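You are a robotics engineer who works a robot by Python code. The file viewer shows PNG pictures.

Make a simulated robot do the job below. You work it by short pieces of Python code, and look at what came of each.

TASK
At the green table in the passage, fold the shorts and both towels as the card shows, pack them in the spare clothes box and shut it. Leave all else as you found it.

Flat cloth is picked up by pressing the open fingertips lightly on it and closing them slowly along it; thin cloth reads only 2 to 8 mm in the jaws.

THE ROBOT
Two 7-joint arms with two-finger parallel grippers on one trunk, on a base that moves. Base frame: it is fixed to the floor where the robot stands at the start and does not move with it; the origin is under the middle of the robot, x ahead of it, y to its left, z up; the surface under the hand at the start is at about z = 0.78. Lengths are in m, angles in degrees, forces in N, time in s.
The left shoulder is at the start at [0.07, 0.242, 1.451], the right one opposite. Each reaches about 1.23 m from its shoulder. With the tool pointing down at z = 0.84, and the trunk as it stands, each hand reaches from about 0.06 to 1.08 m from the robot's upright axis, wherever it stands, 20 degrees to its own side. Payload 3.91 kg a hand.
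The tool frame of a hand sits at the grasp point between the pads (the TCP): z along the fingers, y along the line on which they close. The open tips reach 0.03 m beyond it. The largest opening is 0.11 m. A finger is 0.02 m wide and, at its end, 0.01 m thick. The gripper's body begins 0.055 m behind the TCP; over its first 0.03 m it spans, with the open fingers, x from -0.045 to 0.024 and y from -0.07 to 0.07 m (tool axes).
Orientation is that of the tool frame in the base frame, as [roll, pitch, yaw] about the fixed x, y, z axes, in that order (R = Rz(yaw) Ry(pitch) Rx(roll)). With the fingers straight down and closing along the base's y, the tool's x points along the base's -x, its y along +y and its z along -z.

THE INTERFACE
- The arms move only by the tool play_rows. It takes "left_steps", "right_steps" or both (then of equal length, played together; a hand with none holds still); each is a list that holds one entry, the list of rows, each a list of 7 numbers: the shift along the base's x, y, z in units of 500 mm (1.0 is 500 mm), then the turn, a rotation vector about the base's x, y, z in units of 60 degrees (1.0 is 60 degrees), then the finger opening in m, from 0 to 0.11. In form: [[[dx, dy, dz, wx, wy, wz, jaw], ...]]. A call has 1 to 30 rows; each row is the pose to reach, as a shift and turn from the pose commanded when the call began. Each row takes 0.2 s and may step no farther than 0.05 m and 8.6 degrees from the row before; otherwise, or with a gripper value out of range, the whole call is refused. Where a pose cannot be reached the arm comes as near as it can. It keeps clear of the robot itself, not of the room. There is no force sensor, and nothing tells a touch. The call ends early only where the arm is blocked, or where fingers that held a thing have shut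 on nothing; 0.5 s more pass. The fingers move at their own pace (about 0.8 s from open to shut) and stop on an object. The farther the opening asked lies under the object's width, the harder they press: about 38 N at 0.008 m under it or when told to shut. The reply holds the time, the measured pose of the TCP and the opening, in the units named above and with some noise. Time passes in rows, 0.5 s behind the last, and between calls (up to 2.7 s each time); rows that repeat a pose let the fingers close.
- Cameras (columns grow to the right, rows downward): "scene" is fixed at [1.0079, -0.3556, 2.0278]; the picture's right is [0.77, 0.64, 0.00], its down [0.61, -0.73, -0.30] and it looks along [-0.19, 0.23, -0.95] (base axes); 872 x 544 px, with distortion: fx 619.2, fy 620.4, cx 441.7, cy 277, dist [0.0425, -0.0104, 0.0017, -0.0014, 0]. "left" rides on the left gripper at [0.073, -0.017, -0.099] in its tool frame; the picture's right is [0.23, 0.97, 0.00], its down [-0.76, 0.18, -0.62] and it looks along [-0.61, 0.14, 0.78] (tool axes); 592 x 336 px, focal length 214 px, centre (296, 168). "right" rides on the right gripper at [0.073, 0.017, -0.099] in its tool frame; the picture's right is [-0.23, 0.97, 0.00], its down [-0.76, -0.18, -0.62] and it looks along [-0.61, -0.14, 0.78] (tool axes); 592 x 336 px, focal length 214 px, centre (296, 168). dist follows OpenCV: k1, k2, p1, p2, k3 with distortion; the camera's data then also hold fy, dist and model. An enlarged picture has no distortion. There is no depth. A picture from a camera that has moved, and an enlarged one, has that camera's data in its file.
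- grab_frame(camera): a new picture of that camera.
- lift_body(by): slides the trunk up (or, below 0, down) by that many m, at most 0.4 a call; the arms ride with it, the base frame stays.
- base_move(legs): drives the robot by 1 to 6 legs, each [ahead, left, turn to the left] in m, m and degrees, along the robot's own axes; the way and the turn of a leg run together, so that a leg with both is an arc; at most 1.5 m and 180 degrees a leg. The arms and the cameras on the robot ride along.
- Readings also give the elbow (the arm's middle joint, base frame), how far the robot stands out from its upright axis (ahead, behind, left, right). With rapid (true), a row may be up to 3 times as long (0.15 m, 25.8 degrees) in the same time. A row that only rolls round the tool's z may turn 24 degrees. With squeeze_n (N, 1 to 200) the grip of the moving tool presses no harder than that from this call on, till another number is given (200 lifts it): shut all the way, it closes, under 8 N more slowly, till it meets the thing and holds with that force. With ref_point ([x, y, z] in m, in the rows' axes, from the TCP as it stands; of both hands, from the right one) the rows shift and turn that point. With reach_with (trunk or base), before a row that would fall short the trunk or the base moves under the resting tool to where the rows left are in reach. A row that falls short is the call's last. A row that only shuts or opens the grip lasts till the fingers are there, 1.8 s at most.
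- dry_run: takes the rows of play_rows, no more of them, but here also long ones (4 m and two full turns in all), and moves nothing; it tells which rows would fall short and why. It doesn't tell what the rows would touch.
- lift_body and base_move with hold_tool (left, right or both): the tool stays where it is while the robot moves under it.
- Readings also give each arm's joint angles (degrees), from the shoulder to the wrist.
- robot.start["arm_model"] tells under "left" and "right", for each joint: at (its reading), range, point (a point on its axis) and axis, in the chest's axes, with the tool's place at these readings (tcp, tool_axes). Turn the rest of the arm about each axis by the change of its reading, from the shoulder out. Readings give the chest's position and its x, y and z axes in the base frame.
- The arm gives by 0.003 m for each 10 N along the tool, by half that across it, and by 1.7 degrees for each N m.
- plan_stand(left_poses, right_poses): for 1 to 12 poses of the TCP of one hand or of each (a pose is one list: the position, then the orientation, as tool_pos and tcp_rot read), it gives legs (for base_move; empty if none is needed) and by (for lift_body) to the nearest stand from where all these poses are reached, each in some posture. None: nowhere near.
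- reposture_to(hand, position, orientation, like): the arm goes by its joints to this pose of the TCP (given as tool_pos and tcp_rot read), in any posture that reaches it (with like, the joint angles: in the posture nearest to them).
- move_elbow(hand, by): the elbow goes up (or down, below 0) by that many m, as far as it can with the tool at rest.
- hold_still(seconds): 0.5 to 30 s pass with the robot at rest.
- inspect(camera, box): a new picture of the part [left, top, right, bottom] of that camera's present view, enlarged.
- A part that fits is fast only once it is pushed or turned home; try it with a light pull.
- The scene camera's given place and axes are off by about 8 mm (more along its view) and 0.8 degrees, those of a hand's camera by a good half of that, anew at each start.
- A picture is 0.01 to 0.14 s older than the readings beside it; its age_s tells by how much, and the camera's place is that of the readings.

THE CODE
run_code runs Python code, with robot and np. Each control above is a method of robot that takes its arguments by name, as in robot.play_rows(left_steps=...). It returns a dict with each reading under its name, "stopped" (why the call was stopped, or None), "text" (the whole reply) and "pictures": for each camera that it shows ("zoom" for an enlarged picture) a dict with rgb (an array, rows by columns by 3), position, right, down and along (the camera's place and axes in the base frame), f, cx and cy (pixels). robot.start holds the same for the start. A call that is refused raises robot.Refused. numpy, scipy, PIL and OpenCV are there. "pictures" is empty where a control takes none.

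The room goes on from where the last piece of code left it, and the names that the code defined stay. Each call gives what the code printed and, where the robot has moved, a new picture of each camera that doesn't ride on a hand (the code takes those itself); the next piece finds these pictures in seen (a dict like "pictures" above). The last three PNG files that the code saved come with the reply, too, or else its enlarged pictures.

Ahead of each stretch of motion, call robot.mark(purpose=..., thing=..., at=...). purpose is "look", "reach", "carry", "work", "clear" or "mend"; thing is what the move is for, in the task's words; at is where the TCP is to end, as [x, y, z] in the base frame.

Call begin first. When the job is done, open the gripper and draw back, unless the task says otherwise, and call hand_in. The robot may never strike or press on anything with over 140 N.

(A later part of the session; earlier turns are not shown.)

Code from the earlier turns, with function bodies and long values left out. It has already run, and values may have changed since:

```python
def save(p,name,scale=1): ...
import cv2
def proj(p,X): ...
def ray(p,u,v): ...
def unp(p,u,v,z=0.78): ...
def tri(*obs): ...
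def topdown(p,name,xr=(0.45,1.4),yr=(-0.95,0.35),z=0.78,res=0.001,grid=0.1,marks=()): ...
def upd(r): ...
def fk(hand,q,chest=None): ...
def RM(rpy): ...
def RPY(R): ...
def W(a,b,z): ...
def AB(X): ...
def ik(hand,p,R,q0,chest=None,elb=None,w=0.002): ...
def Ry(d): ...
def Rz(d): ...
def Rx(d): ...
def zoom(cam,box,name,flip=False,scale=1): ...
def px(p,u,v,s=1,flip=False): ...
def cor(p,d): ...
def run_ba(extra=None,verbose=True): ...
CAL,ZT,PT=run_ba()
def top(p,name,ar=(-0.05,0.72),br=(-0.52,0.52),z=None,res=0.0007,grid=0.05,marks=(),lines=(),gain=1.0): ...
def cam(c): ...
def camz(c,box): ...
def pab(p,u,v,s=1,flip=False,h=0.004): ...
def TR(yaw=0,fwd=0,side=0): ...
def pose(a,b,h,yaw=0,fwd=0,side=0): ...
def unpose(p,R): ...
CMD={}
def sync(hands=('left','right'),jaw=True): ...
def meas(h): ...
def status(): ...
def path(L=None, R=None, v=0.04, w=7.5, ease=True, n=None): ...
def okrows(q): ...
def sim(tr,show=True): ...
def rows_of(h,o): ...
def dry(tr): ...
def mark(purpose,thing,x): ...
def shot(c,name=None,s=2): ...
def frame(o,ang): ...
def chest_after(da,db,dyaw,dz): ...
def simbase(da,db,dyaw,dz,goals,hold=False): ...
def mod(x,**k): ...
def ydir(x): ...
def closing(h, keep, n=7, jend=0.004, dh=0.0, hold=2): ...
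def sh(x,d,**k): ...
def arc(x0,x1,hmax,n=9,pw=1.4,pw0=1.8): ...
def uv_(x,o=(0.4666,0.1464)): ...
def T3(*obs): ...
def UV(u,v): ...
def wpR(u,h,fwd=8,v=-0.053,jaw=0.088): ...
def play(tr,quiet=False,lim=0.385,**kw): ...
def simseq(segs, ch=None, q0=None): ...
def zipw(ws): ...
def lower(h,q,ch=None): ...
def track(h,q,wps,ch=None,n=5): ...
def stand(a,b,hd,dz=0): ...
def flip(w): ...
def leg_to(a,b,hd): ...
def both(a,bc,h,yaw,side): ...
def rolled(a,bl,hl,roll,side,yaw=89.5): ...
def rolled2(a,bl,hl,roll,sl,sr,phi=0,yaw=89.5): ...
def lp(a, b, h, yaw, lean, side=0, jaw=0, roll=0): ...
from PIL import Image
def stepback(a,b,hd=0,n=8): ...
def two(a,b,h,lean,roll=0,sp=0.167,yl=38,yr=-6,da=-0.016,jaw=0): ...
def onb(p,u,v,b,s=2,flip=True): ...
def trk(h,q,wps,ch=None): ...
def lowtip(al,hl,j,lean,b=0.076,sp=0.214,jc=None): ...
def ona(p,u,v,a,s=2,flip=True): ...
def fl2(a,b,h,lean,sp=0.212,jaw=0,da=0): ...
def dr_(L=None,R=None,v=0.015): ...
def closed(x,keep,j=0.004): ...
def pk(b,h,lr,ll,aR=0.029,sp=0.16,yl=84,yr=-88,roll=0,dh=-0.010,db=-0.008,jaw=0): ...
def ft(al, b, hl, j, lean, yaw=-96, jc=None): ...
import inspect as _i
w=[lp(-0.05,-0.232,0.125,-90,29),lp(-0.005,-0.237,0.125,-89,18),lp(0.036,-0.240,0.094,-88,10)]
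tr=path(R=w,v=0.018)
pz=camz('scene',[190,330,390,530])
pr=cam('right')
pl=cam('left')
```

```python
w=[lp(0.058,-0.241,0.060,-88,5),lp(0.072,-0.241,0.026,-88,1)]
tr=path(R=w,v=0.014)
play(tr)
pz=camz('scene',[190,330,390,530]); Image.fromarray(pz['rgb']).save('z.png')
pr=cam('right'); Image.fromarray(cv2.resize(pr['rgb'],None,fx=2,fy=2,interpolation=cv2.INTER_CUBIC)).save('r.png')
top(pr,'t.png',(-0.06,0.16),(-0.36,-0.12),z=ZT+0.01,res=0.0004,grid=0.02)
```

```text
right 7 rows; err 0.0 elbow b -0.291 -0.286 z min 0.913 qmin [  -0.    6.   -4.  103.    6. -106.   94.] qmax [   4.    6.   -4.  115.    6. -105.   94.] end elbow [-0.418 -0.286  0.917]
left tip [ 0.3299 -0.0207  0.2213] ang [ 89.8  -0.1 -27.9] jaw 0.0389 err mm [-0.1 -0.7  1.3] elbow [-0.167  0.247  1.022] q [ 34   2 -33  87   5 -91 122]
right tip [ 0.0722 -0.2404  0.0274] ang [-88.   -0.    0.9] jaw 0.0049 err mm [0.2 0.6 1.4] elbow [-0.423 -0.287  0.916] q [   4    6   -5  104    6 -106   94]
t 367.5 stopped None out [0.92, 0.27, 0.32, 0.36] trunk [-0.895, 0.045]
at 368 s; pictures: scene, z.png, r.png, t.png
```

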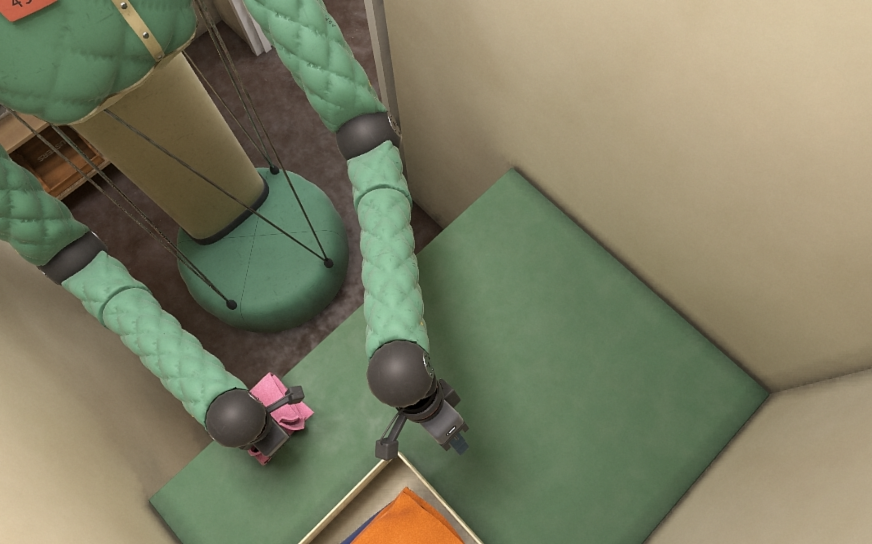

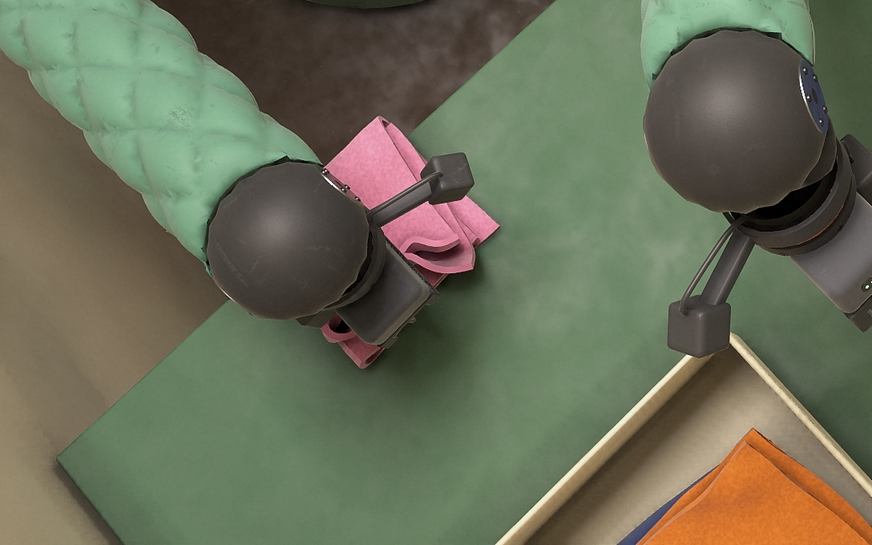

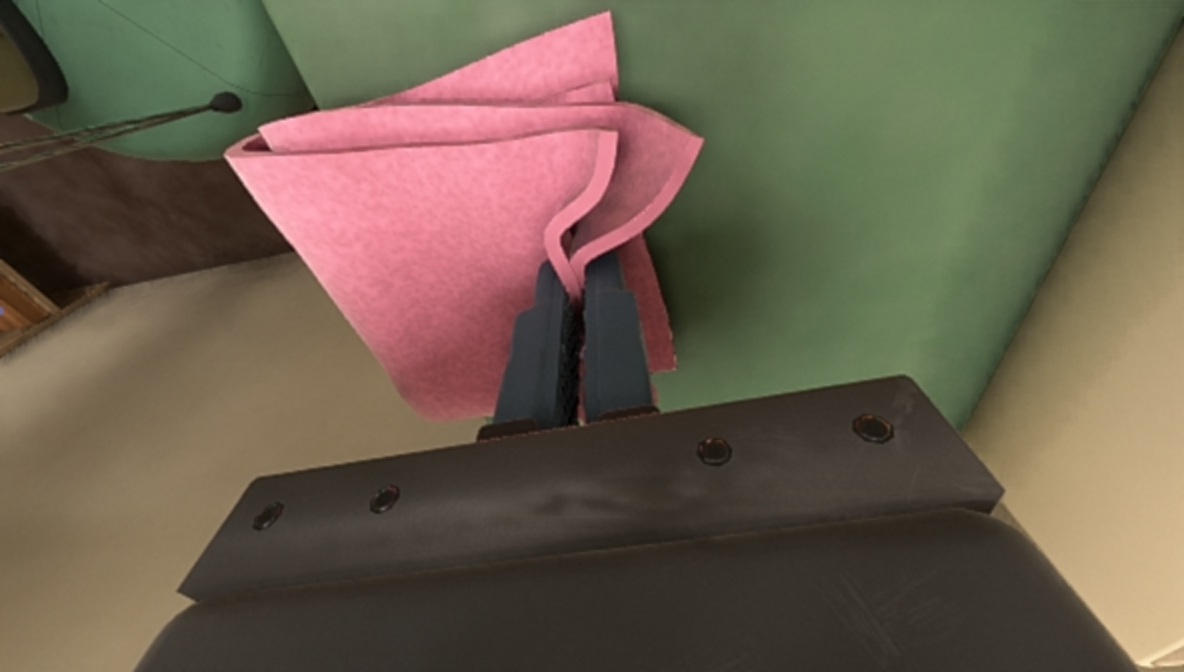

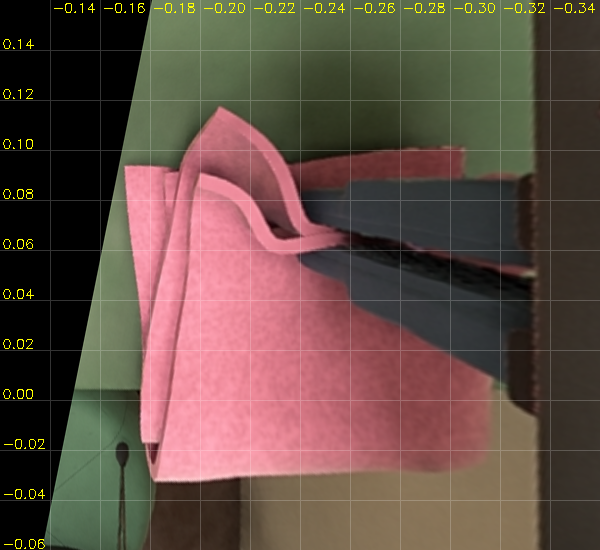

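```python
print('fold',T3((pz,379,117,1,True),(pr,226,155,2,True)))
print('outer end',T3((pz,459,240,1,True),(pr,616,132,2,True)))
print('inner end',T3((pz,473,266,1,True),(pr,703,139,2,True)))
print('bottom corner',T3((pz,499,227,1,True),(pr,610,12,2,True)))
```

```text
fold (array([ 0.1811, -0.2654,  0.0951]), array([30.7, 30.7]))
outer end (array([ 0.0942, -0.228 ,  0.1204]), array([23.4, 23.4]))
inner end (array([ 0.0816, -0.2196,  0.1255]), array([19.6, 19.6]))
bottom corner (array([ 0.0874, -0.2496,  0.1293]), array([20.6, 20.6]))
at 368 s; pictures: none, as the robot has not moved
```

```python
print('fold',T3((pz,379,117,1,False),(pr,226,155,2,False)))
print('outer end',T3((pz,459,240,1,False),(pr,616,132,2,False)))
print('inner end',T3((pz,473,266,1,False),(pr,703,139,2,False)))
print('bottom corner',T3((pz,499,227,1,False),(pr,610,12,2,False)))
```

```text
fold (array([-0.0182, -0.1794,  0.0265]), array([0.5, 0.5]))
outer end (array([ 0.0899, -0.1927,  0.0392]), array([0.4, 0.4]))
inner end (array([ 0.1106, -0.1972,  0.0431]), array([0.9, 0.9]))
bottom corner (array([ 0.0944, -0.1703,  0.0003]), array([0., 0.]))
at 368 s; pictures: none, as the robot has not moved
```

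```python
t1=path(R=[lp(0.063,-0.240,0.022,-88,1)],v=0.006,ease=False)['right']
op=[lp(0.063+ (j-0.005)/2*0.9,-0.240,0.022+dh,-88,1,jaw=j) for j,dh in ((0.02,0),(0.04,0.001),(0.06,0.004),(0.07,0.012))]
play({'right':t1},quiet=True)
mark('clear','pink towel',lp(0.05,-0.24,0.075,-89,16))
sv=CMD['right'].copy(); CMD['right']=np.array(op[-1]); t2=path(R=[lp(0.085,-0.24,0.058,-88,6,jaw=0.07),lp(0.05,-0.24,0.075,-89,16,jaw=0.07)],v=0.02)['right']; CMD['right']=sv
play({'right':np.vstack([op,t2])})
pz=camz('scene',[190,330,390,530]); Image.fromarray(pz['rgb']).save('z.png')
pr=cam('right'); Image.fromarray(cv2.resize(pr['rgb'],None,fx=2,fy=2,interpolation=cv2.INTER_CUBIC)).save('r.png')
top(pr,'t.png',(-0.06,0.16),(-0.36,-0.12),z=ZT+0.012,res=0.0004,grid=0.02)
```

```text
right 9 rows; err 0.0 elbow b -0.289 -0.285 z min 0.911 qmin [  -3.    6.   -4.  101.    5. -106.   94.] qmax [  7.   6.  -4. 115.   6. -96.  95.] end elbow [-0.484 -0.289  0.911]
left tip [ 0.3301 -0.0204  0.221 ] ang [ 89.8  -0.1 -27.8] jaw 0.0389 err mm [ 0.1 -0.4  1. ] elbow [-0.167  0.247  1.023] q [ 35   2 -33  87   5 -91 122]
right tip [ 0.0505 -0.2396  0.0765] ang [-89.2   0.2  15.7] jaw 0.07 err mm [0.5 0.4 1.5] elbow [-0.487 -0.29   0.911] q [ -3   6  -4 116   4 -97  95]
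t 371.1 stopped None out [0.93, 0.27, 0.32, 0.36] trunk [-0.895, 0.045]
at 371 s; pictures: scene, z.png, r.png, t.png
```

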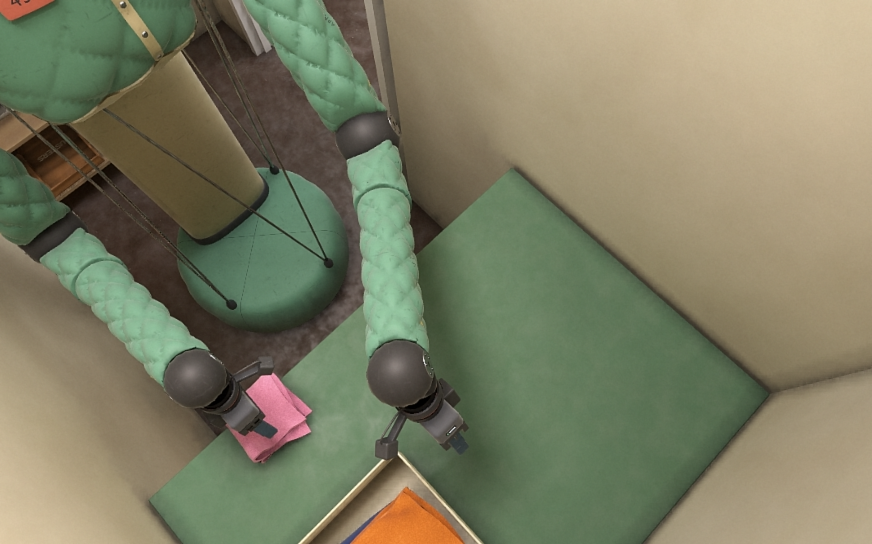

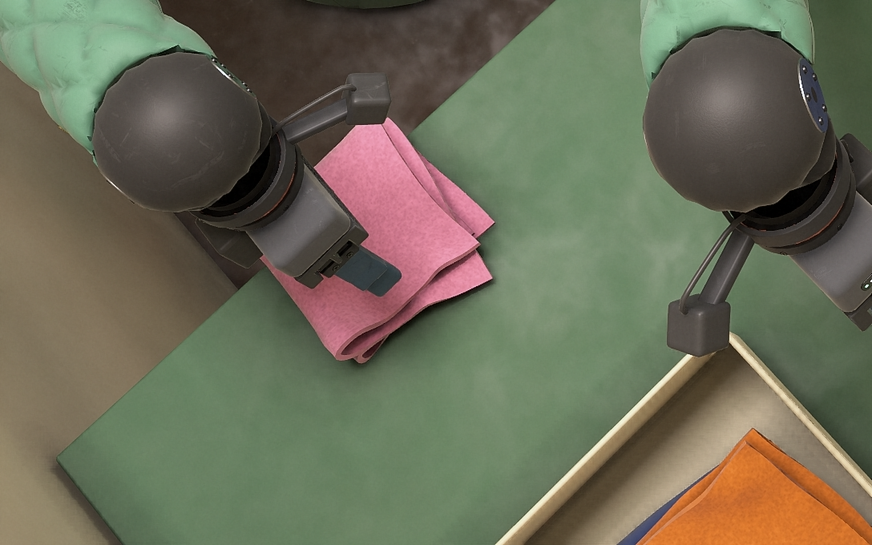

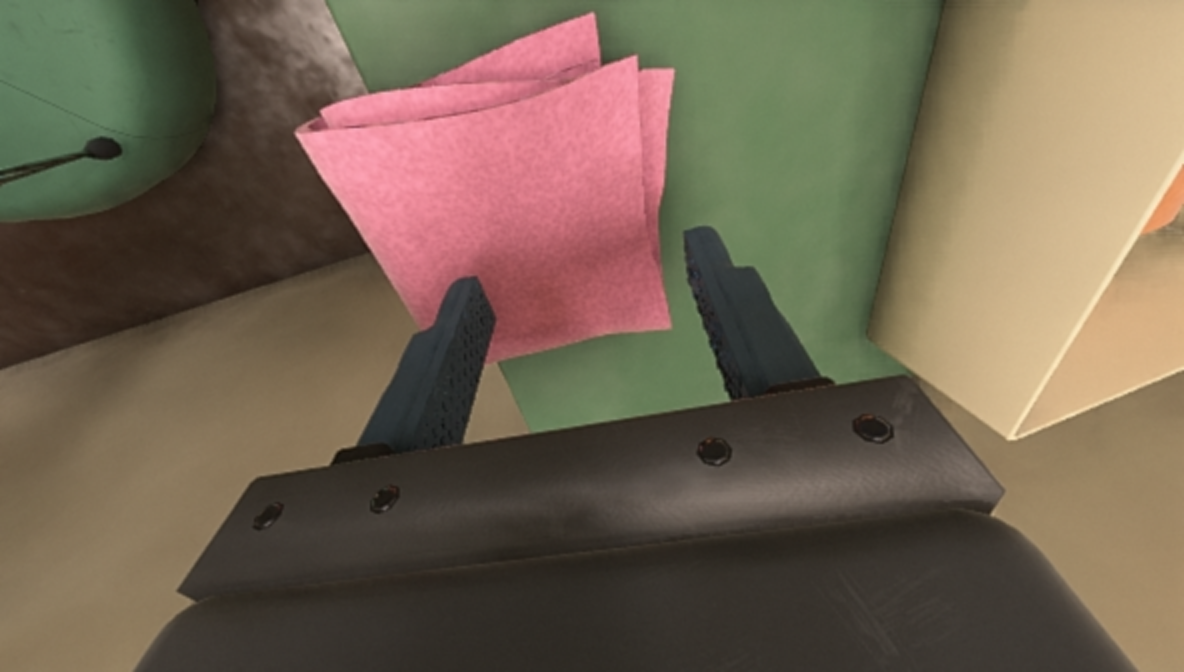

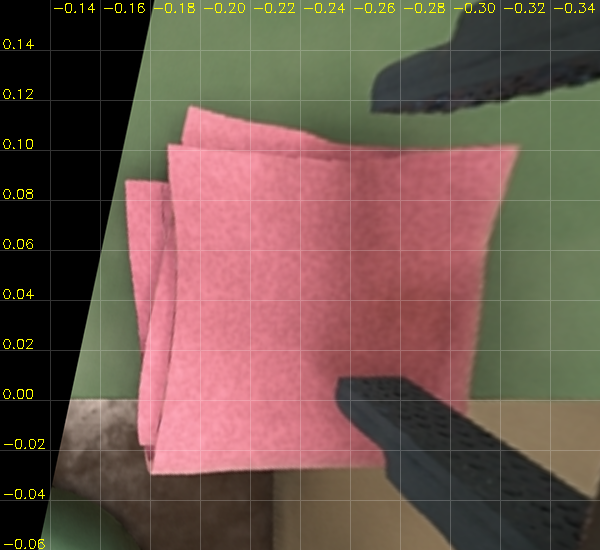

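```python
print('bottom',T3((pz,494,222,1,False),(pr,594,13,2,False)))
print('top',T3((pz,479,243,1,False),(pr,637,56,2,False)))
print('third',T3((pz,493,278,1,False),(pr,674,69,2,False)))
print('right far',T3((pz,338,357,1,False),(pr,671,328,2,False)))
for h in (0.005,0.015,0.025): print(h,pab(pr,296,132,2,False,h),pab(pr,321,110,2,False,h),pab(pr,413,320,2,False,h))
pz2=camz('scene',[235,355,325,475]); Image.fromarray(pz2['rgb']).save('z.png')
pr2=camz('right',[120,0,360,200]); Image.fromarray(pr2['rgb']).save('r.png')
```

```text
bottom (array([ 0.0902, -0.1704,  0.0046]), array([0.2, 0.2]))
top (array([ 0.0981, -0.1857,  0.0243]), array([0.4, 0.4]))
third (array([ 0.1197, -0.1961,  0.0077]), array([0.4, 0.4]))
right far (array([ 0.0917, -0.3014,  0.0417]), array([0.9, 0.9]))
0.005 [-0.03107668 -0.18066471  0.7844794 ] [-0.01903347 -0.17625638  0.7844794 ] [-0.02934778 -0.27065889  0.7844794 ]
0.015 [-0.02787361 -0.17989499  0.7944794 ] [-0.01643538 -0.17570811  0.7944794 ] [-0.02623156 -0.26536839  0.7944794 ]
0.025 [-0.02467054 -0.17912528  0.8044794 ] [-0.0138373  -0.17515984  0.8044794 ] [-0.02311534 -0.26007789  0.8044794 ]
at 371 s; pictures: z.png, r.png
```

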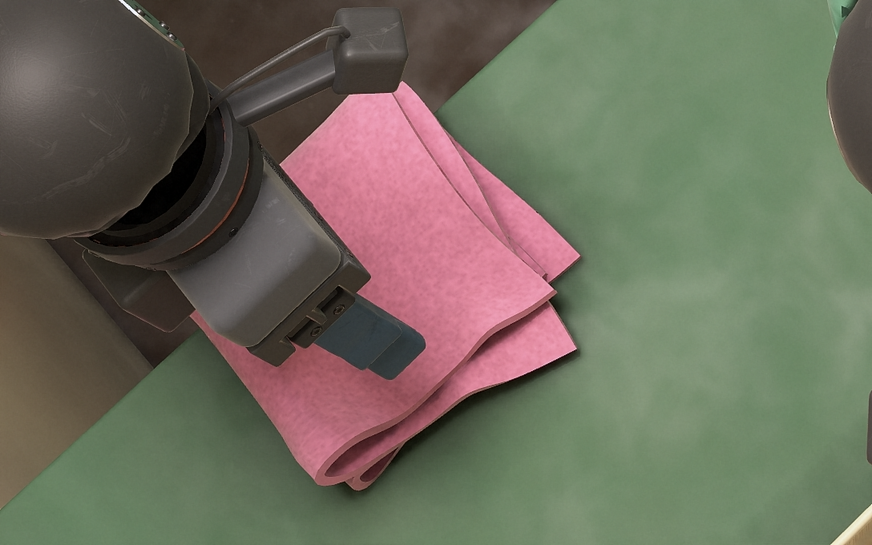

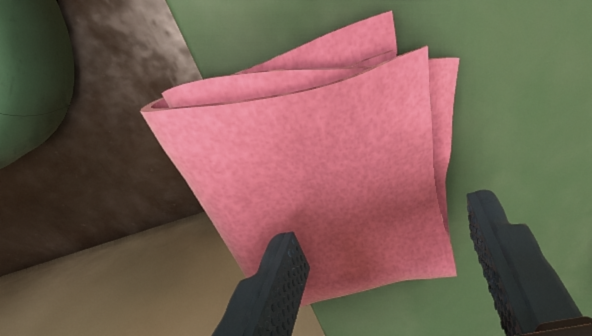

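```python
w=[lp(0.047,-0.226,0.040,-93,5,jaw=0.052),lp(0.047,-0.222,0.020,-94,1,jaw=0.05),lp(0.047,-0.222,0.0118,-94,1,jaw=0.05)]
t1=path(R=w,v=[0.02,0.015,0.006])['right']
sv=CMD['right'].copy(); CMD['right']=np.array(w[-1]); t2=path(R=[lp(0.036,-0.213,0.0118,-86,1,jaw=0.05)],v=0.005)['right']; CMD['right']=sv
tr={'right':np.vstack([t1,t2])}
mark('work','pink towel',t2[-1])
play(tr)
pz=camz('scene',[190,330,390,530]); Image.fromarray(pz['rgb']).save('z.png')
pr=cam('right'); Image.fromarray(cv2.resize(pr['rgb'],None,fx=2,fy=2,interpolation=cv2.INTER_CUBIC)).save('r.png')
top(pr,'t.png',(-0.06,0.16),(-0.36,-0.12),z=ZT+0.012,res=0.0004,grid=0.02)
```

```text
right 10 rows; err 0.0 elbow b -0.282 -0.262 z min 0.911 qmin [  -2.    3.   -6.  105.    3. -106.   94.] qmax [  2.   5.  -4. 114.   5. -99.  99.] end elbow [-0.454 -0.277  0.912]
left tip [ 0.33   -0.0206  0.221 ] ang [ 89.8  -0.1 -27.8] jaw 0.0389 err mm [-0.  -0.6  1. ] elbow [-0.167  0.247  1.022] q [ 34   2 -33  87   5 -91 122]
right tip [ 0.0373 -0.2128  0.0155] ang [-86.    0.4   1.1] jaw 0.0495 err mm [1.3 0.2 3.7] elbow [-0.458 -0.277  0.911] q [   0    5   -7  107    4 -105   94]
t 373.4 stopped None out [0.92, 0.27, 0.32, 0.35] trunk [-0.895, 0.045]
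at 373 s; pictures: scene, z.png, r.png, t.png
```

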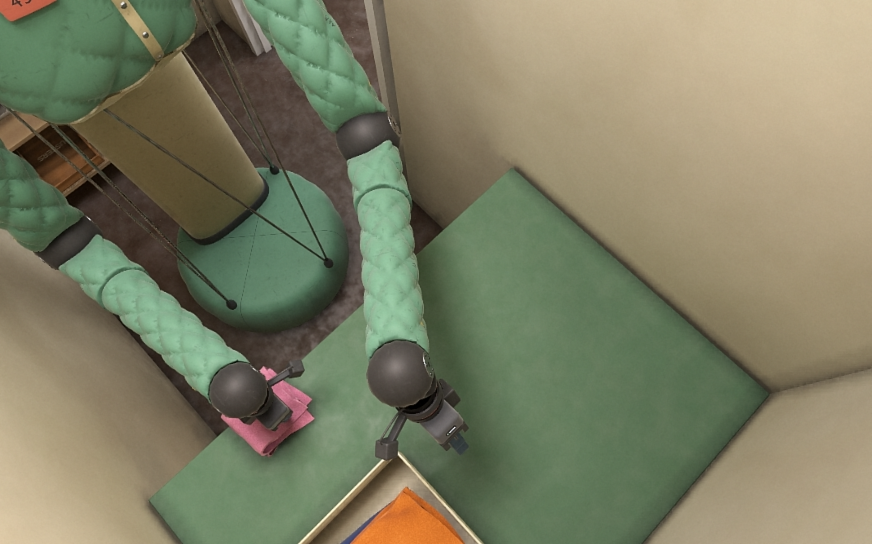

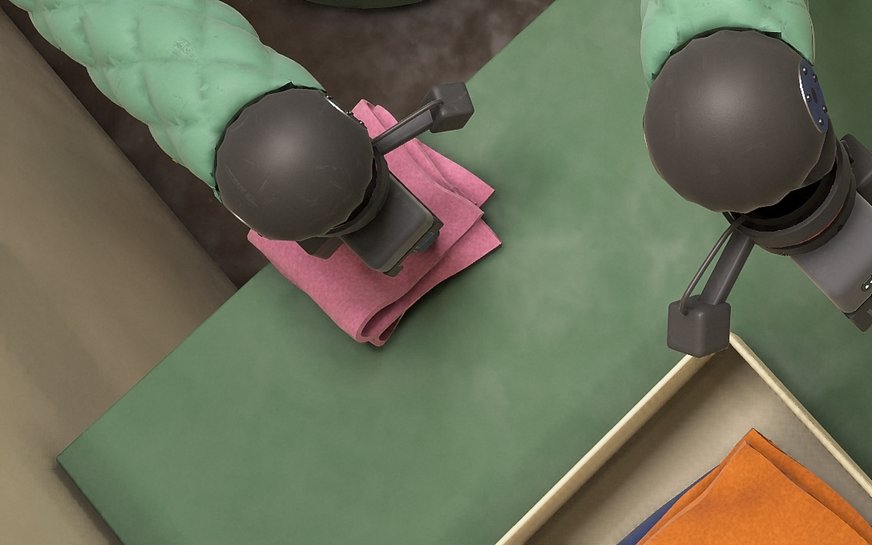

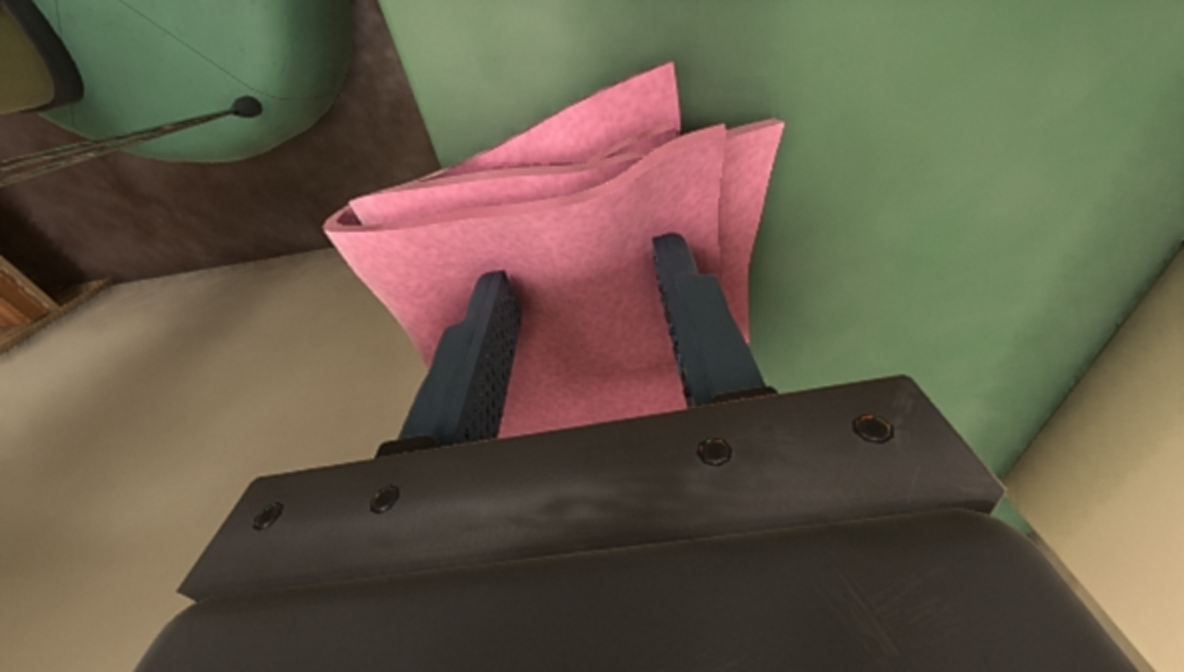

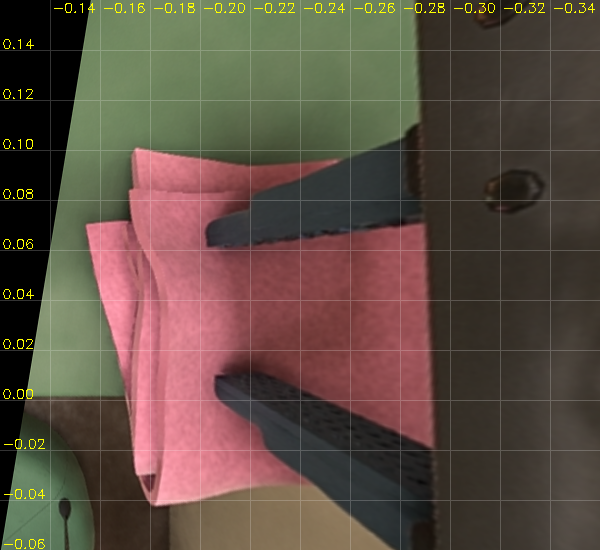

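```python
print('bottom',T3((pz,494,190,1,False),(pr,673,63,2,False)))
print('top',T3((pz,483,212,1,False),(pr,724,125,2,False)))
print('third',T3((pz,501,243,1,False),(pr,783,121,2,False)))
print('fold',T3((pz,361,99,1,False),(pr,325,228,2,False)))
for u,v in ((249,234),(360,341),(378,346)):
    print([pab(pz,u,v,1,False,h).round(3) for h in (0.01,0.03)])
```

```text
bottom (array([ 0.0724, -0.1559,  0.0014]), array([0.2, 0.2]))
top (array([ 0.0825, -0.1701,  0.0183]), array([0.1, 0.1]))
third (array([ 0.1044, -0.1763,  0.0027]), array([0., 0.]))
fold (array([-0.0423, -0.1815,  0.0107]), array([0.1, 0.1]))
[array([-0.024, -0.299,  0.789]), array([-0.018, -0.295,  0.809])]
[array([ 0.088, -0.289,  0.789]), array([ 0.092, -0.286,  0.809])]
[array([ 0.099, -0.283,  0.789]), array([ 0.103, -0.279,  0.809])]
at 373 s; pictures: none, as the robot has not moved
```

```python
b0=-0.240; Y=-83
w=[lp(0.034,-0.215,0.036,-86,5,jaw=0.052),lp(0.005,-0.228,0.062,-85,26,jaw=0.065),ft(-0.058,b0-0.004,0.018,0.078,50,Y),ft(-0.054,b0-0.004,-0.022,0.08,55,Y)]
tr=path(R=w,v=[0.015,0.025,0.025,0.018])
print(tr['right'].round(3))
mark('reach','pink towel',ft(-0.005,b0,0.004,0.01,55,Y))
play(tr)
pz=camz('scene',[190,330,390,530]); Image.fromarray(pz['rgb']).save('z.png')
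pr=cam('right'); Image.fromarray(cv2.resize(pr['rgb'],None,fx=2,fy=2,interpolation=cv2.INTER_CUBIC)).save('r.png')
top(pz,'t.png',(-0.08,0.16),(-0.36,-0.12),z=ZT+0.012,res=0.0004,grid=0.02)
```

```text
[[  0.036  -0.213   0.019 -86.01    0.098   1.556   0.05 ]
 [  0.035  -0.214   0.032 -86.015   0.274   3.975   0.051]
 [  0.031  -0.217   0.043 -85.956   0.581   8.      0.054]
 [  0.022  -0.221   0.054 -85.739   1.151  14.847   0.058]
 [  0.01   -0.226   0.061 -85.538   1.855  22.593   0.063]
 [ -0.001  -0.23    0.062 -85.499   2.632  29.699   0.067]
 [ -0.015  -0.234   0.059 -85.493   3.686  37.453   0.072]
 [ -0.027  -0.238   0.054 -85.489   4.715  44.641   0.075]
 [ -0.033  -0.239   0.048 -85.487   5.34   49.594   0.078]
 [ -0.033  -0.239   0.037 -85.585   5.568  52.477   0.079]
 [ -0.032  -0.239   0.02  -85.83    5.709  54.437   0.08 ]
 [ -0.031  -0.239   0.011 -85.972   5.729  54.798   0.08 ]]
right 12 rows; err 0.0 elbow b -0.308 -0.277 z min 0.911 qmin [ -27.    5.   -6.  107.   -5. -105.   94.] qmax [  1.   8.  -4. 124.   5. -35.  95.] end elbow [-0.707 -0.295  0.955]
left tip [ 0.3299 -0.0206  0.221 ] ang [ 89.8  -0.1 -27.8] jaw 0.0389 err mm [-0.1 -0.6  1. ] elbow [-0.166  0.246  1.023] q [ 35   2 -33  87   5 -91 122]
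right tip [-0.0311 -0.2387  0.012 ] ang [-85.9   5.6  54.7] jaw 0.0787 err mm [0.1 0.4 1.4] elbow [-0.711 -0.301  0.956] q [-27   7  -5 118  -6 -36  96]
t 376.2 stopped None out [0.92, 0.27, 0.32, 0.38] trunk [-0.895, 0.045]
at 376 s; pictures: scene, z.png, r.png, t.png
```

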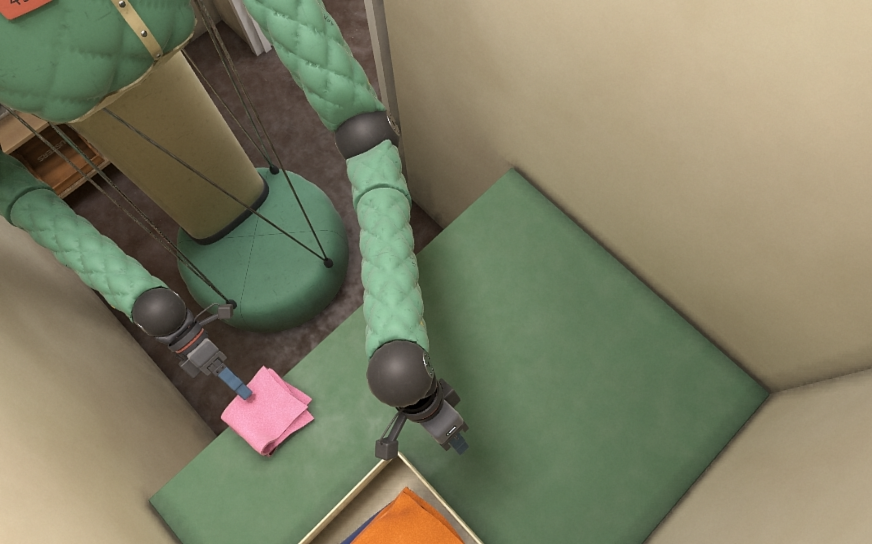

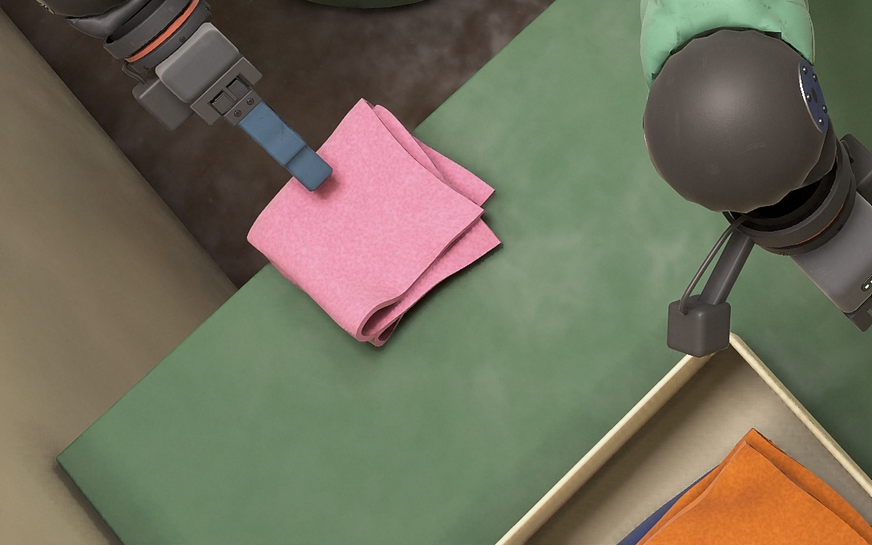

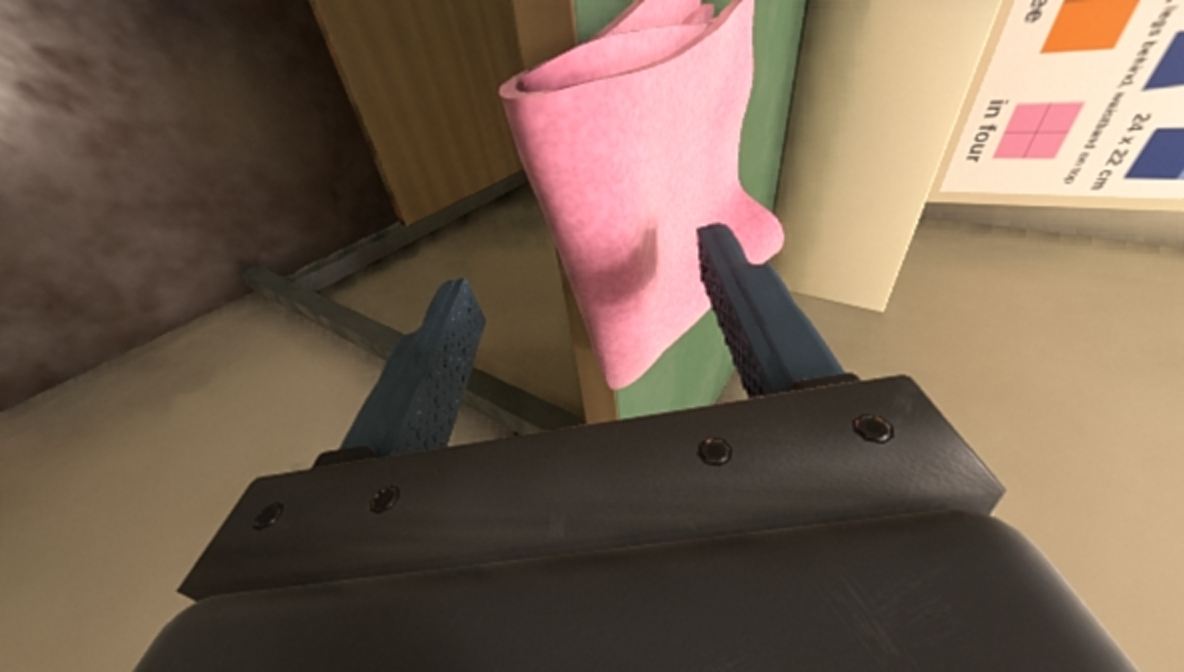

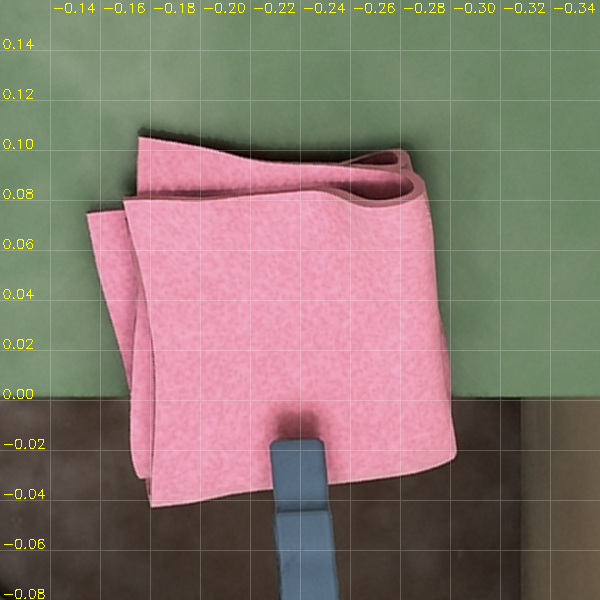

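```python
status(); print(CMD)
pz=camz('scene',[190,330,390,530]); Image.fromarray(pz['rgb']).save('z.png')
pr=cam('right'); Image.fromarray(cv2.resize(pr['rgb'],None,fx=2,fy=2,interpolation=cv2.INTER_CUBIC)).save('r.png')
print('fold L',T3((pz,362,98,1,False),(pr,501,93,2,False)))
print('fold R',T3((pz,248,237,1,False),(pr,618,388,2,False)))
```

```text
left tip [ 0.3299 -0.0206  0.221 ] ang [ 89.8  -0.1 -27.8] jaw 0.0389 err mm [-0.1 -0.6  1. ] elbow [-0.166  0.246  1.023] q [ 35   2 -33  87   5 -91 122]
right tip [-0.0311 -0.2387  0.012 ] ang [-85.9   5.6  54.7] jaw 0.0787 err mm [0.1 0.4 1.4] elbow [-0.711 -0.301  0.956] q [-27   7  -5 118  -6 -36  96]
t 376.2 stopped None out [0.92, 0.27, 0.32, 0.38] trunk [-0.895, 0.045]
{'left': array([  0.33,  -0.02,   0.22,  90.  ,   0.  , -28.  ,   0.04]), 'right': array([ -0.03122796,  -0.23912523,   0.01052185, -85.97151993,   5.72935367,  54.798333  ,   0.08      ])}
fold L (array([-0.0445, -0.1801,  0.004 ]), array([0.9, 0.9]))
fold R (array([-0.0214, -0.3002,  0.0136]), array([0.3, 0.3]))
at 376 s; pictures: z.png, r.png
```

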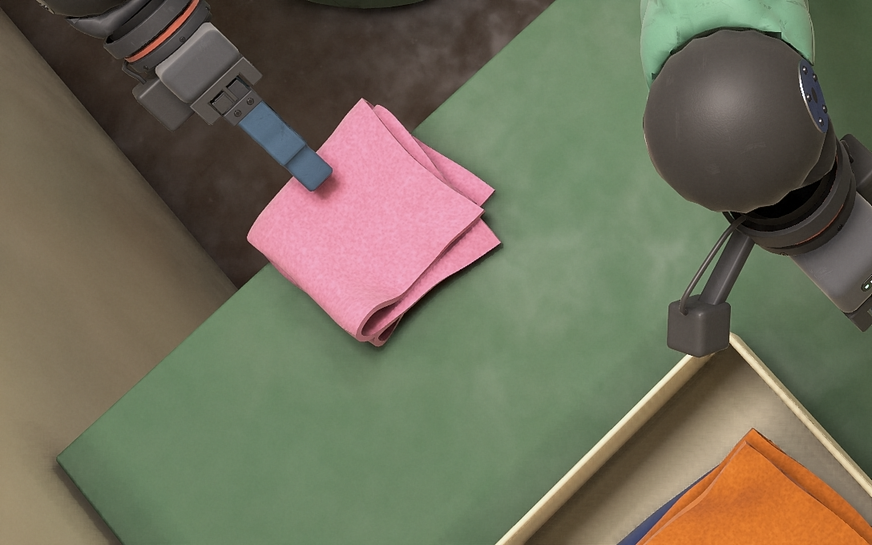

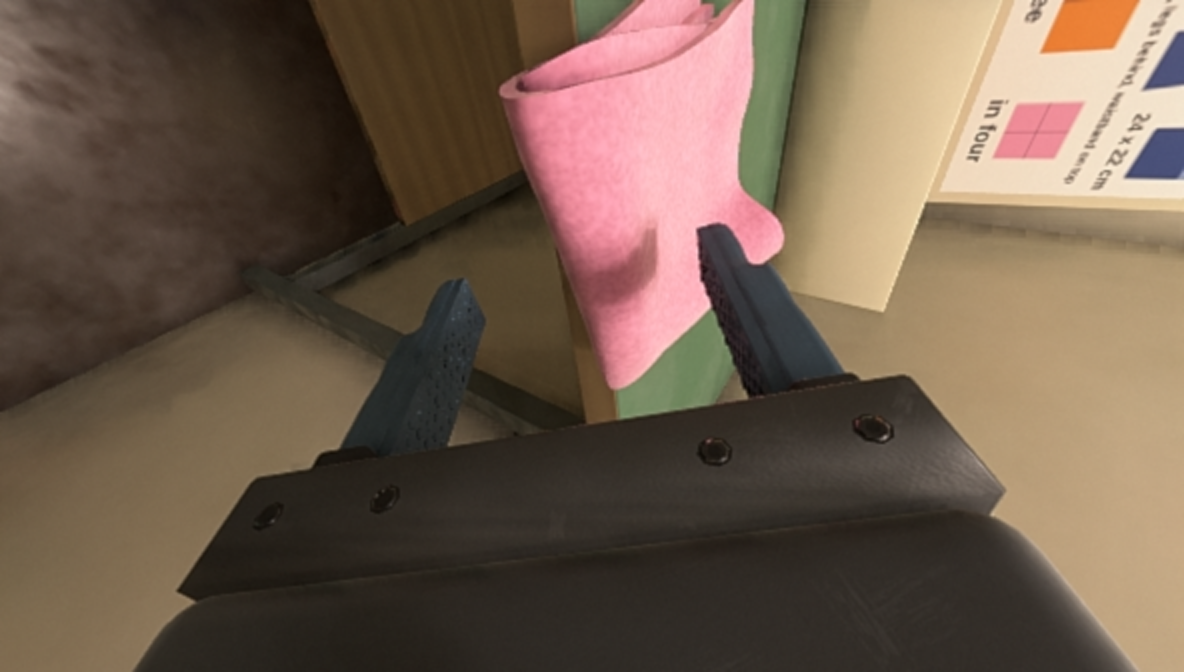

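```python
b0=-0.238; Y=-83
w=[ft(-0.034,b0-0.004,-0.028,0.08,55,Y),ft(-0.011,b0-0.001,-0.026,0.078,55,Y)]
t1=path(R=w,v=0.015,ease=False)['right']
rest=[ft(-0.008,b0,-0.013,0.056,55,Y),ft(-0.0065,b0,-0.001,0.036,55,Y),ft(-0.005,b0,0.002,0.024,55,Y),ft(-0.005,b0,0.003,0.016,55,Y),ft(-0.005,b0,0.004,0.011,55,Y,jc=0),ft(-0.005,b0,0.004,0.011,55,Y,jc=0)]
tr={'right':np.vstack([t1,rest])}
play(tr)
pz=camz('scene',[190,330,390,530]); Image.fromarray(pz['rgb']).save('z.png')
pr=cam('right'); Image.fromarray(cv2.resize(pr['rgb'],None,fx=2,fy=2,interpolation=cv2.INTER_CUBIC)).save('r.png')
top(pz,'t.png',(-0.08,0.16),(-0.36,-0.12),z=ZT+0.012,res=0.0004,grid=0.02)
```

```text
right 9 rows; err 0.0 elbow b -0.301 -0.298 z min 0.939 qmin [-25.   7.  -5. 114.  -6. -37.  96.] qmax [-22.   7.  -5. 116.  -6. -36.  96.] end elbow [-0.678 -0.301  0.944]
left tip [ 0.33   -0.0207  0.221 ] ang [ 89.8  -0.1 -27.8] jaw 0.0389 err mm [-0.  -0.7  1. ] elbow [-0.166  0.246  1.023] q [ 35   2 -33  87   5 -91 122]
right tip [-0.0015 -0.2371  0.0104] ang [-86.1   5.6  54.8] jaw 0.0111 err mm [0.4 0.3 1.9] elbow [-0.683 -0.299  0.945] q [-24   7  -5 116  -6 -37  96]
t 378.6 stopped None out [0.92, 0.27, 0.32, 0.37] trunk [-0.895, 0.045]
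at 379 s; pictures: scene, z.png, r.png, t.png
```

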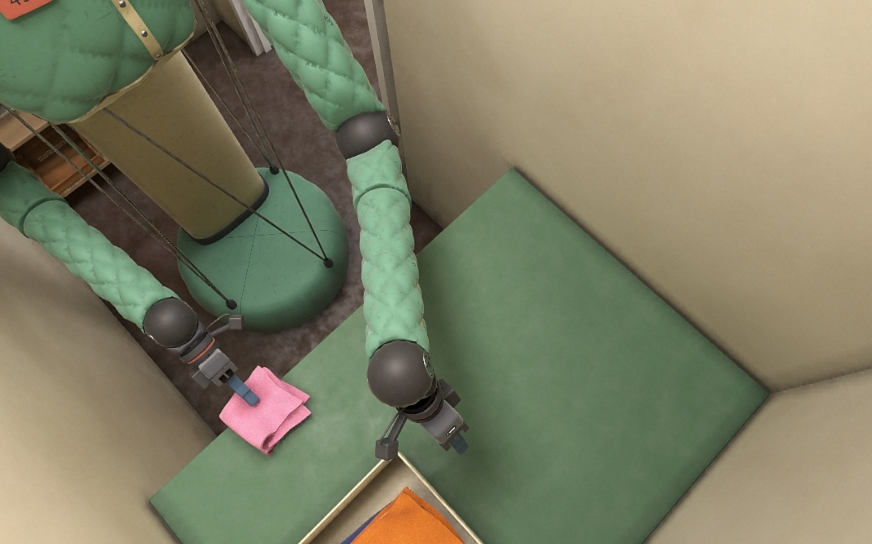

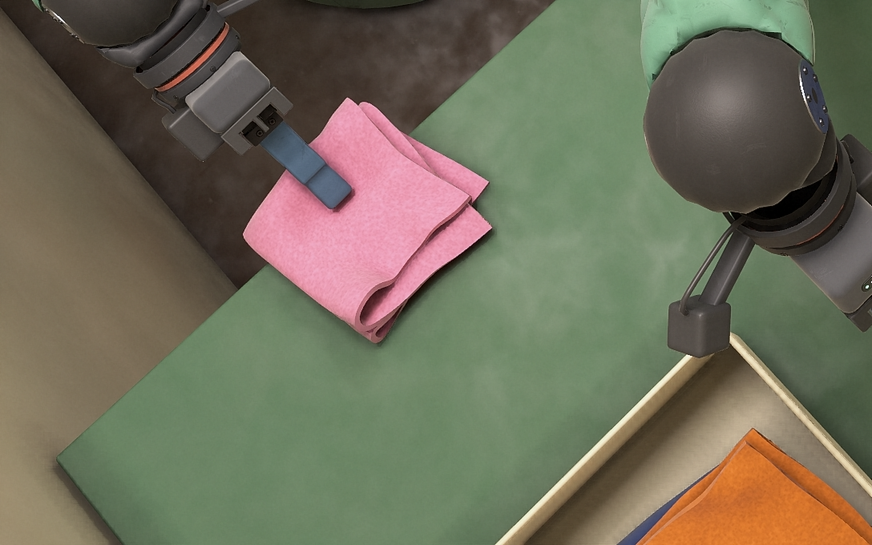

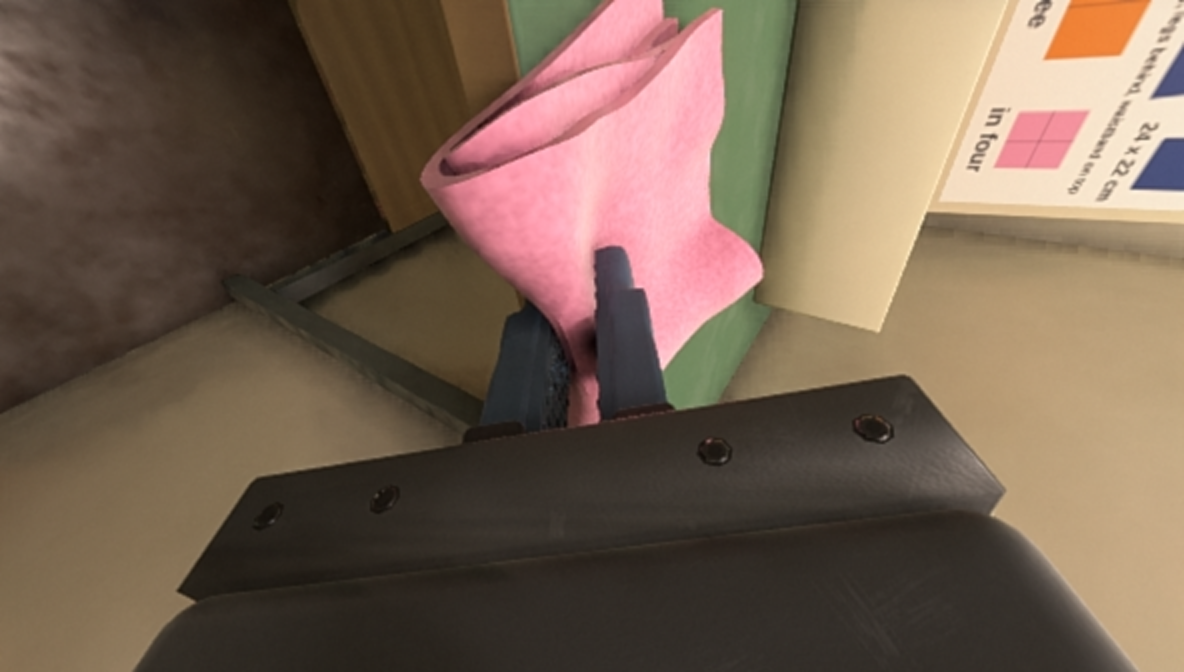

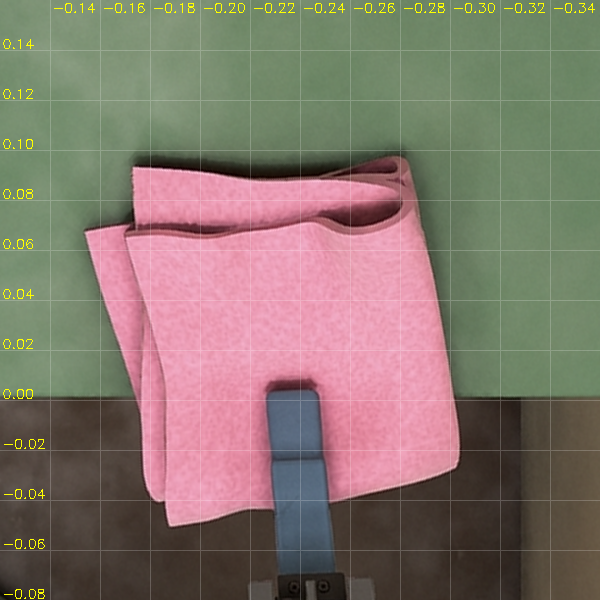

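```python
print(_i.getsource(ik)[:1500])
def lidpose(phi,lean,yaw,r=0.288,b=-0.162,jaw=0.035,da=0.0):
    f=np.radians(phi); return lp(0.552-r*np.sin(f)+da,b,0.113+r*np.cos(f),yaw,lean,jaw=jaw)
for hand,yaw in (('right',-90),('left',90)):
  for D in (0.113,0.16):
    print(hand,D)
    w=[lidpose(p,l,yaw,da=-D) for p,l in ((-12,22),(10,32),(30,42),(50,52),(70,62),(90,70))]
    tr=path(**{hand[0].upper():w},v=0.04); res=sim(tr)
    print(np.array([x[0] for x in res[hand]])[[-1,-5,-9,-12]].round(), [round(x[1],4) for x in res[hand]][-14:])
```

```text
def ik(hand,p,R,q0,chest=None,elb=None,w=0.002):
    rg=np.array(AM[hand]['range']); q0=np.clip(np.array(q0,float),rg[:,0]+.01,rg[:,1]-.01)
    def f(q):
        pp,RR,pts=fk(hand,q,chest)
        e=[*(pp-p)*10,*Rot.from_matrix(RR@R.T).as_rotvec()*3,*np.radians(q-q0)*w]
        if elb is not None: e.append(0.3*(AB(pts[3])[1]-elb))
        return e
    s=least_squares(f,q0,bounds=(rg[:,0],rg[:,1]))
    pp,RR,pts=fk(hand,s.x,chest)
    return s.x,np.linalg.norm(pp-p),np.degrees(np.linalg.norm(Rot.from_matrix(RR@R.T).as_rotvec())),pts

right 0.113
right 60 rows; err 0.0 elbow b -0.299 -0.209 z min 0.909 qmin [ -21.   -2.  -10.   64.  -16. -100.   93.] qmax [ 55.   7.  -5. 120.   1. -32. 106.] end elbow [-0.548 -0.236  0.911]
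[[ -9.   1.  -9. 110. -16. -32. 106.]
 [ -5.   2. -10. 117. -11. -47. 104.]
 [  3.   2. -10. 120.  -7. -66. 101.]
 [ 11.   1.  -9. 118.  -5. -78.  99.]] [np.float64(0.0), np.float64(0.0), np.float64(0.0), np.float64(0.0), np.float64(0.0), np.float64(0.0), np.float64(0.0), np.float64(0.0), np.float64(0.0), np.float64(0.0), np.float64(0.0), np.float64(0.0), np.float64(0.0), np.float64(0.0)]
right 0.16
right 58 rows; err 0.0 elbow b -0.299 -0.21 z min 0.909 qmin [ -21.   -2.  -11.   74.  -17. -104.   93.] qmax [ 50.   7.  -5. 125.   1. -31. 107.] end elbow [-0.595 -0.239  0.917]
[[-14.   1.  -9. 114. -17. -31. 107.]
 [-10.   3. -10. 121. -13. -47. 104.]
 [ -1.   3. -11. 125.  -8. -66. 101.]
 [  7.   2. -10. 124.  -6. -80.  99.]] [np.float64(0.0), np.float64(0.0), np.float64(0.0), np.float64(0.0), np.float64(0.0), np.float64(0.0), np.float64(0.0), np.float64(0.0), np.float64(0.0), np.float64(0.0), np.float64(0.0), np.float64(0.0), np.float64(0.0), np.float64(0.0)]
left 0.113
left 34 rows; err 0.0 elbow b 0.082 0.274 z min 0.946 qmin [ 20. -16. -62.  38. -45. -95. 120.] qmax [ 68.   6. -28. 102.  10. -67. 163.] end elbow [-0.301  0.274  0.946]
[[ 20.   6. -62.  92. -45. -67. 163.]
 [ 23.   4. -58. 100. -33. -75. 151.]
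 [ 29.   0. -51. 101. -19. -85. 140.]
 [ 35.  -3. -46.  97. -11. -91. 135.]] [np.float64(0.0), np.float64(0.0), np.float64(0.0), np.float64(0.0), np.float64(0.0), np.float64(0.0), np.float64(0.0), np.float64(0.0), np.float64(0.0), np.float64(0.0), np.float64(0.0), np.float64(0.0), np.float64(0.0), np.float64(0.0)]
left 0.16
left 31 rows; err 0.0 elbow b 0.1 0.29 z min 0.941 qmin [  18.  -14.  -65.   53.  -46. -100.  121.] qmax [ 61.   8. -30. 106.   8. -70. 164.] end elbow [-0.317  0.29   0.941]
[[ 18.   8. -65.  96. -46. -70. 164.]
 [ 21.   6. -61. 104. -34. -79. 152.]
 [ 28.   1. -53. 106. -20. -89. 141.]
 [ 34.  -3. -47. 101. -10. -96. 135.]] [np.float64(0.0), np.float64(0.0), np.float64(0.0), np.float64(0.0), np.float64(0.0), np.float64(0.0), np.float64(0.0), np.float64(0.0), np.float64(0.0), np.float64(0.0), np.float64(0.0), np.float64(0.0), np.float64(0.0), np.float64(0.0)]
at 379 s; pictures: none, as the robot has not moved
```

```python
wr=[lp(0.008,-0.238,0.045,-84,55),lp(0.035,-0.243,0.105,-88,53),lp(0.075,-0.250,0.175,-91,50),lp(0.115,-0.255,0.240,-94,46)]
for end in ((0.20,0.13,0.22,90,34),(0.24,0.11,0.22,90,30),(0.24,0.11,0.22,80,30)):
    e=np.array(lp(*end,jaw=0.04)); s=CMD['left']
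    wl=[s+(e-s)*k for k in (0.15,0.42,0.72,1)]
    tr=path(L=wl,R=wr,v=[0.015,0.022,0.028,0.028]); sim(tr)
```

```text
left 13 rows; err 0.0 elbow b 0.248 0.385 z min 0.965 qmin [ 19.   2. -33.  86.   5. -92. 121.] qmax [ 35.  16. -28. 112.   7. -91. 122.] end elbow [-0.295  0.385  0.965]
right 13 rows; err 0.0 elbow b -0.302 -0.296 z min 0.913 qmin [-23.   7.  -5. 116.  -5. -80.  96.] qmax [ -1.   8.  -1. 127.   4. -37.  99.] end elbow [-0.47  -0.296  0.913]
arm-arm min 0.385
left 13 rows; err 0.0 elbow b 0.247 0.356 z min 0.979 qmin [ 24.   2. -33.  86.   5. -93. 120.] qmax [ 35.  13. -28. 105.   9. -91. 122.] end elbow [-0.252  0.356  0.979]
right 13 rows; err 0.0 elbow b -0.302 -0.296 z min 0.913 qmin [-23.   7.  -5. 116.  -5. -80.  96.] qmax [ -1.   8.  -1. 127.   4. -37.  99.] end elbow [-0.47  -0.296  0.913]
arm-arm min 0.384
left 13 rows; err 0.0 elbow b 0.248 0.377 z min 0.989 qmin [ 26.   2. -33.  86.   5. -93. 113.] qmax [ 35.  15. -31. 105.  11. -91. 122.] end elbow [-0.243  0.377  0.989]
right 13 rows; err 0.0 elbow b -0.302 -0.296 z min 0.913 qmin [-23.   7.  -5. 116.  -5. -80.  96.] qmax [ -1.   8.  -1. 127.   4. -37.  99.] end elbow [-0.47  -0.296  0.913]
arm-arm min 0.384
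at 379 s; pictures: none, as the robot has not moved
```

```python
e=np.array(lp(0.27,0.085,0.22,93,30,jaw=0.04)); s=CMD['left']
wl=[s+(e-s)*k for k in (0.15,0.42,0.72,1)]
tr=path(L=wl,R=wr,v=[0.015,0.022,0.028,0.028])
mark('carry','pink towel',lp(0.375,-0.255,0.07,-94,25))
play(tr)
pz=camz('scene',[190,330,390,530]); Image.fromarray(pz['rgb']).save('z.png')
pr=cam('right'); Image.fromarray(cv2.resize(pr['rgb'],None,fx=2,fy=2,interpolation=cv2.INTER_CUBIC)).save('r.png')
```

```text
left 13 rows; err 0.0 elbow b 0.247 0.326 z min 0.986 qmin [ 27.   2. -33.  86.   5. -92. 122.] qmax [ 35.  10. -28. 100.   7. -90. 122.] end elbow [-0.228  0.326  0.986]
right 13 rows; err 0.0 elbow b -0.302 -0.296 z min 0.913 qmin [-23.   7.  -5. 116.  -5. -80.  96.] qmax [ -1.   8.  -1. 127.   4. -37.  99.] end elbow [-0.47  -0.296  0.913]
arm-arm min 0.371
left tip [0.2702 0.0849 0.2205] ang [ 92.6  -1.5 -29.9] jaw 0.0389 err mm [ 0.2 -0.1  0.5] elbow [-0.232  0.326  0.984] q [ 26  10 -28 101   7 -93 122]
right tip [ 0.1152 -0.2543  0.2419] ang [-92.7  -2.9  45.8] jaw 0.01 err mm [0.2 0.7 1.9] elbow [-0.472 -0.292  0.912] q [ -1   6  -1 128   3 -80  99]
t 381.5 stopped None out [0.86, 0.27, 0.4, 0.36] trunk [-0.895, 0.045]
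at 382 s; pictures: scene, z.png, r.png
```

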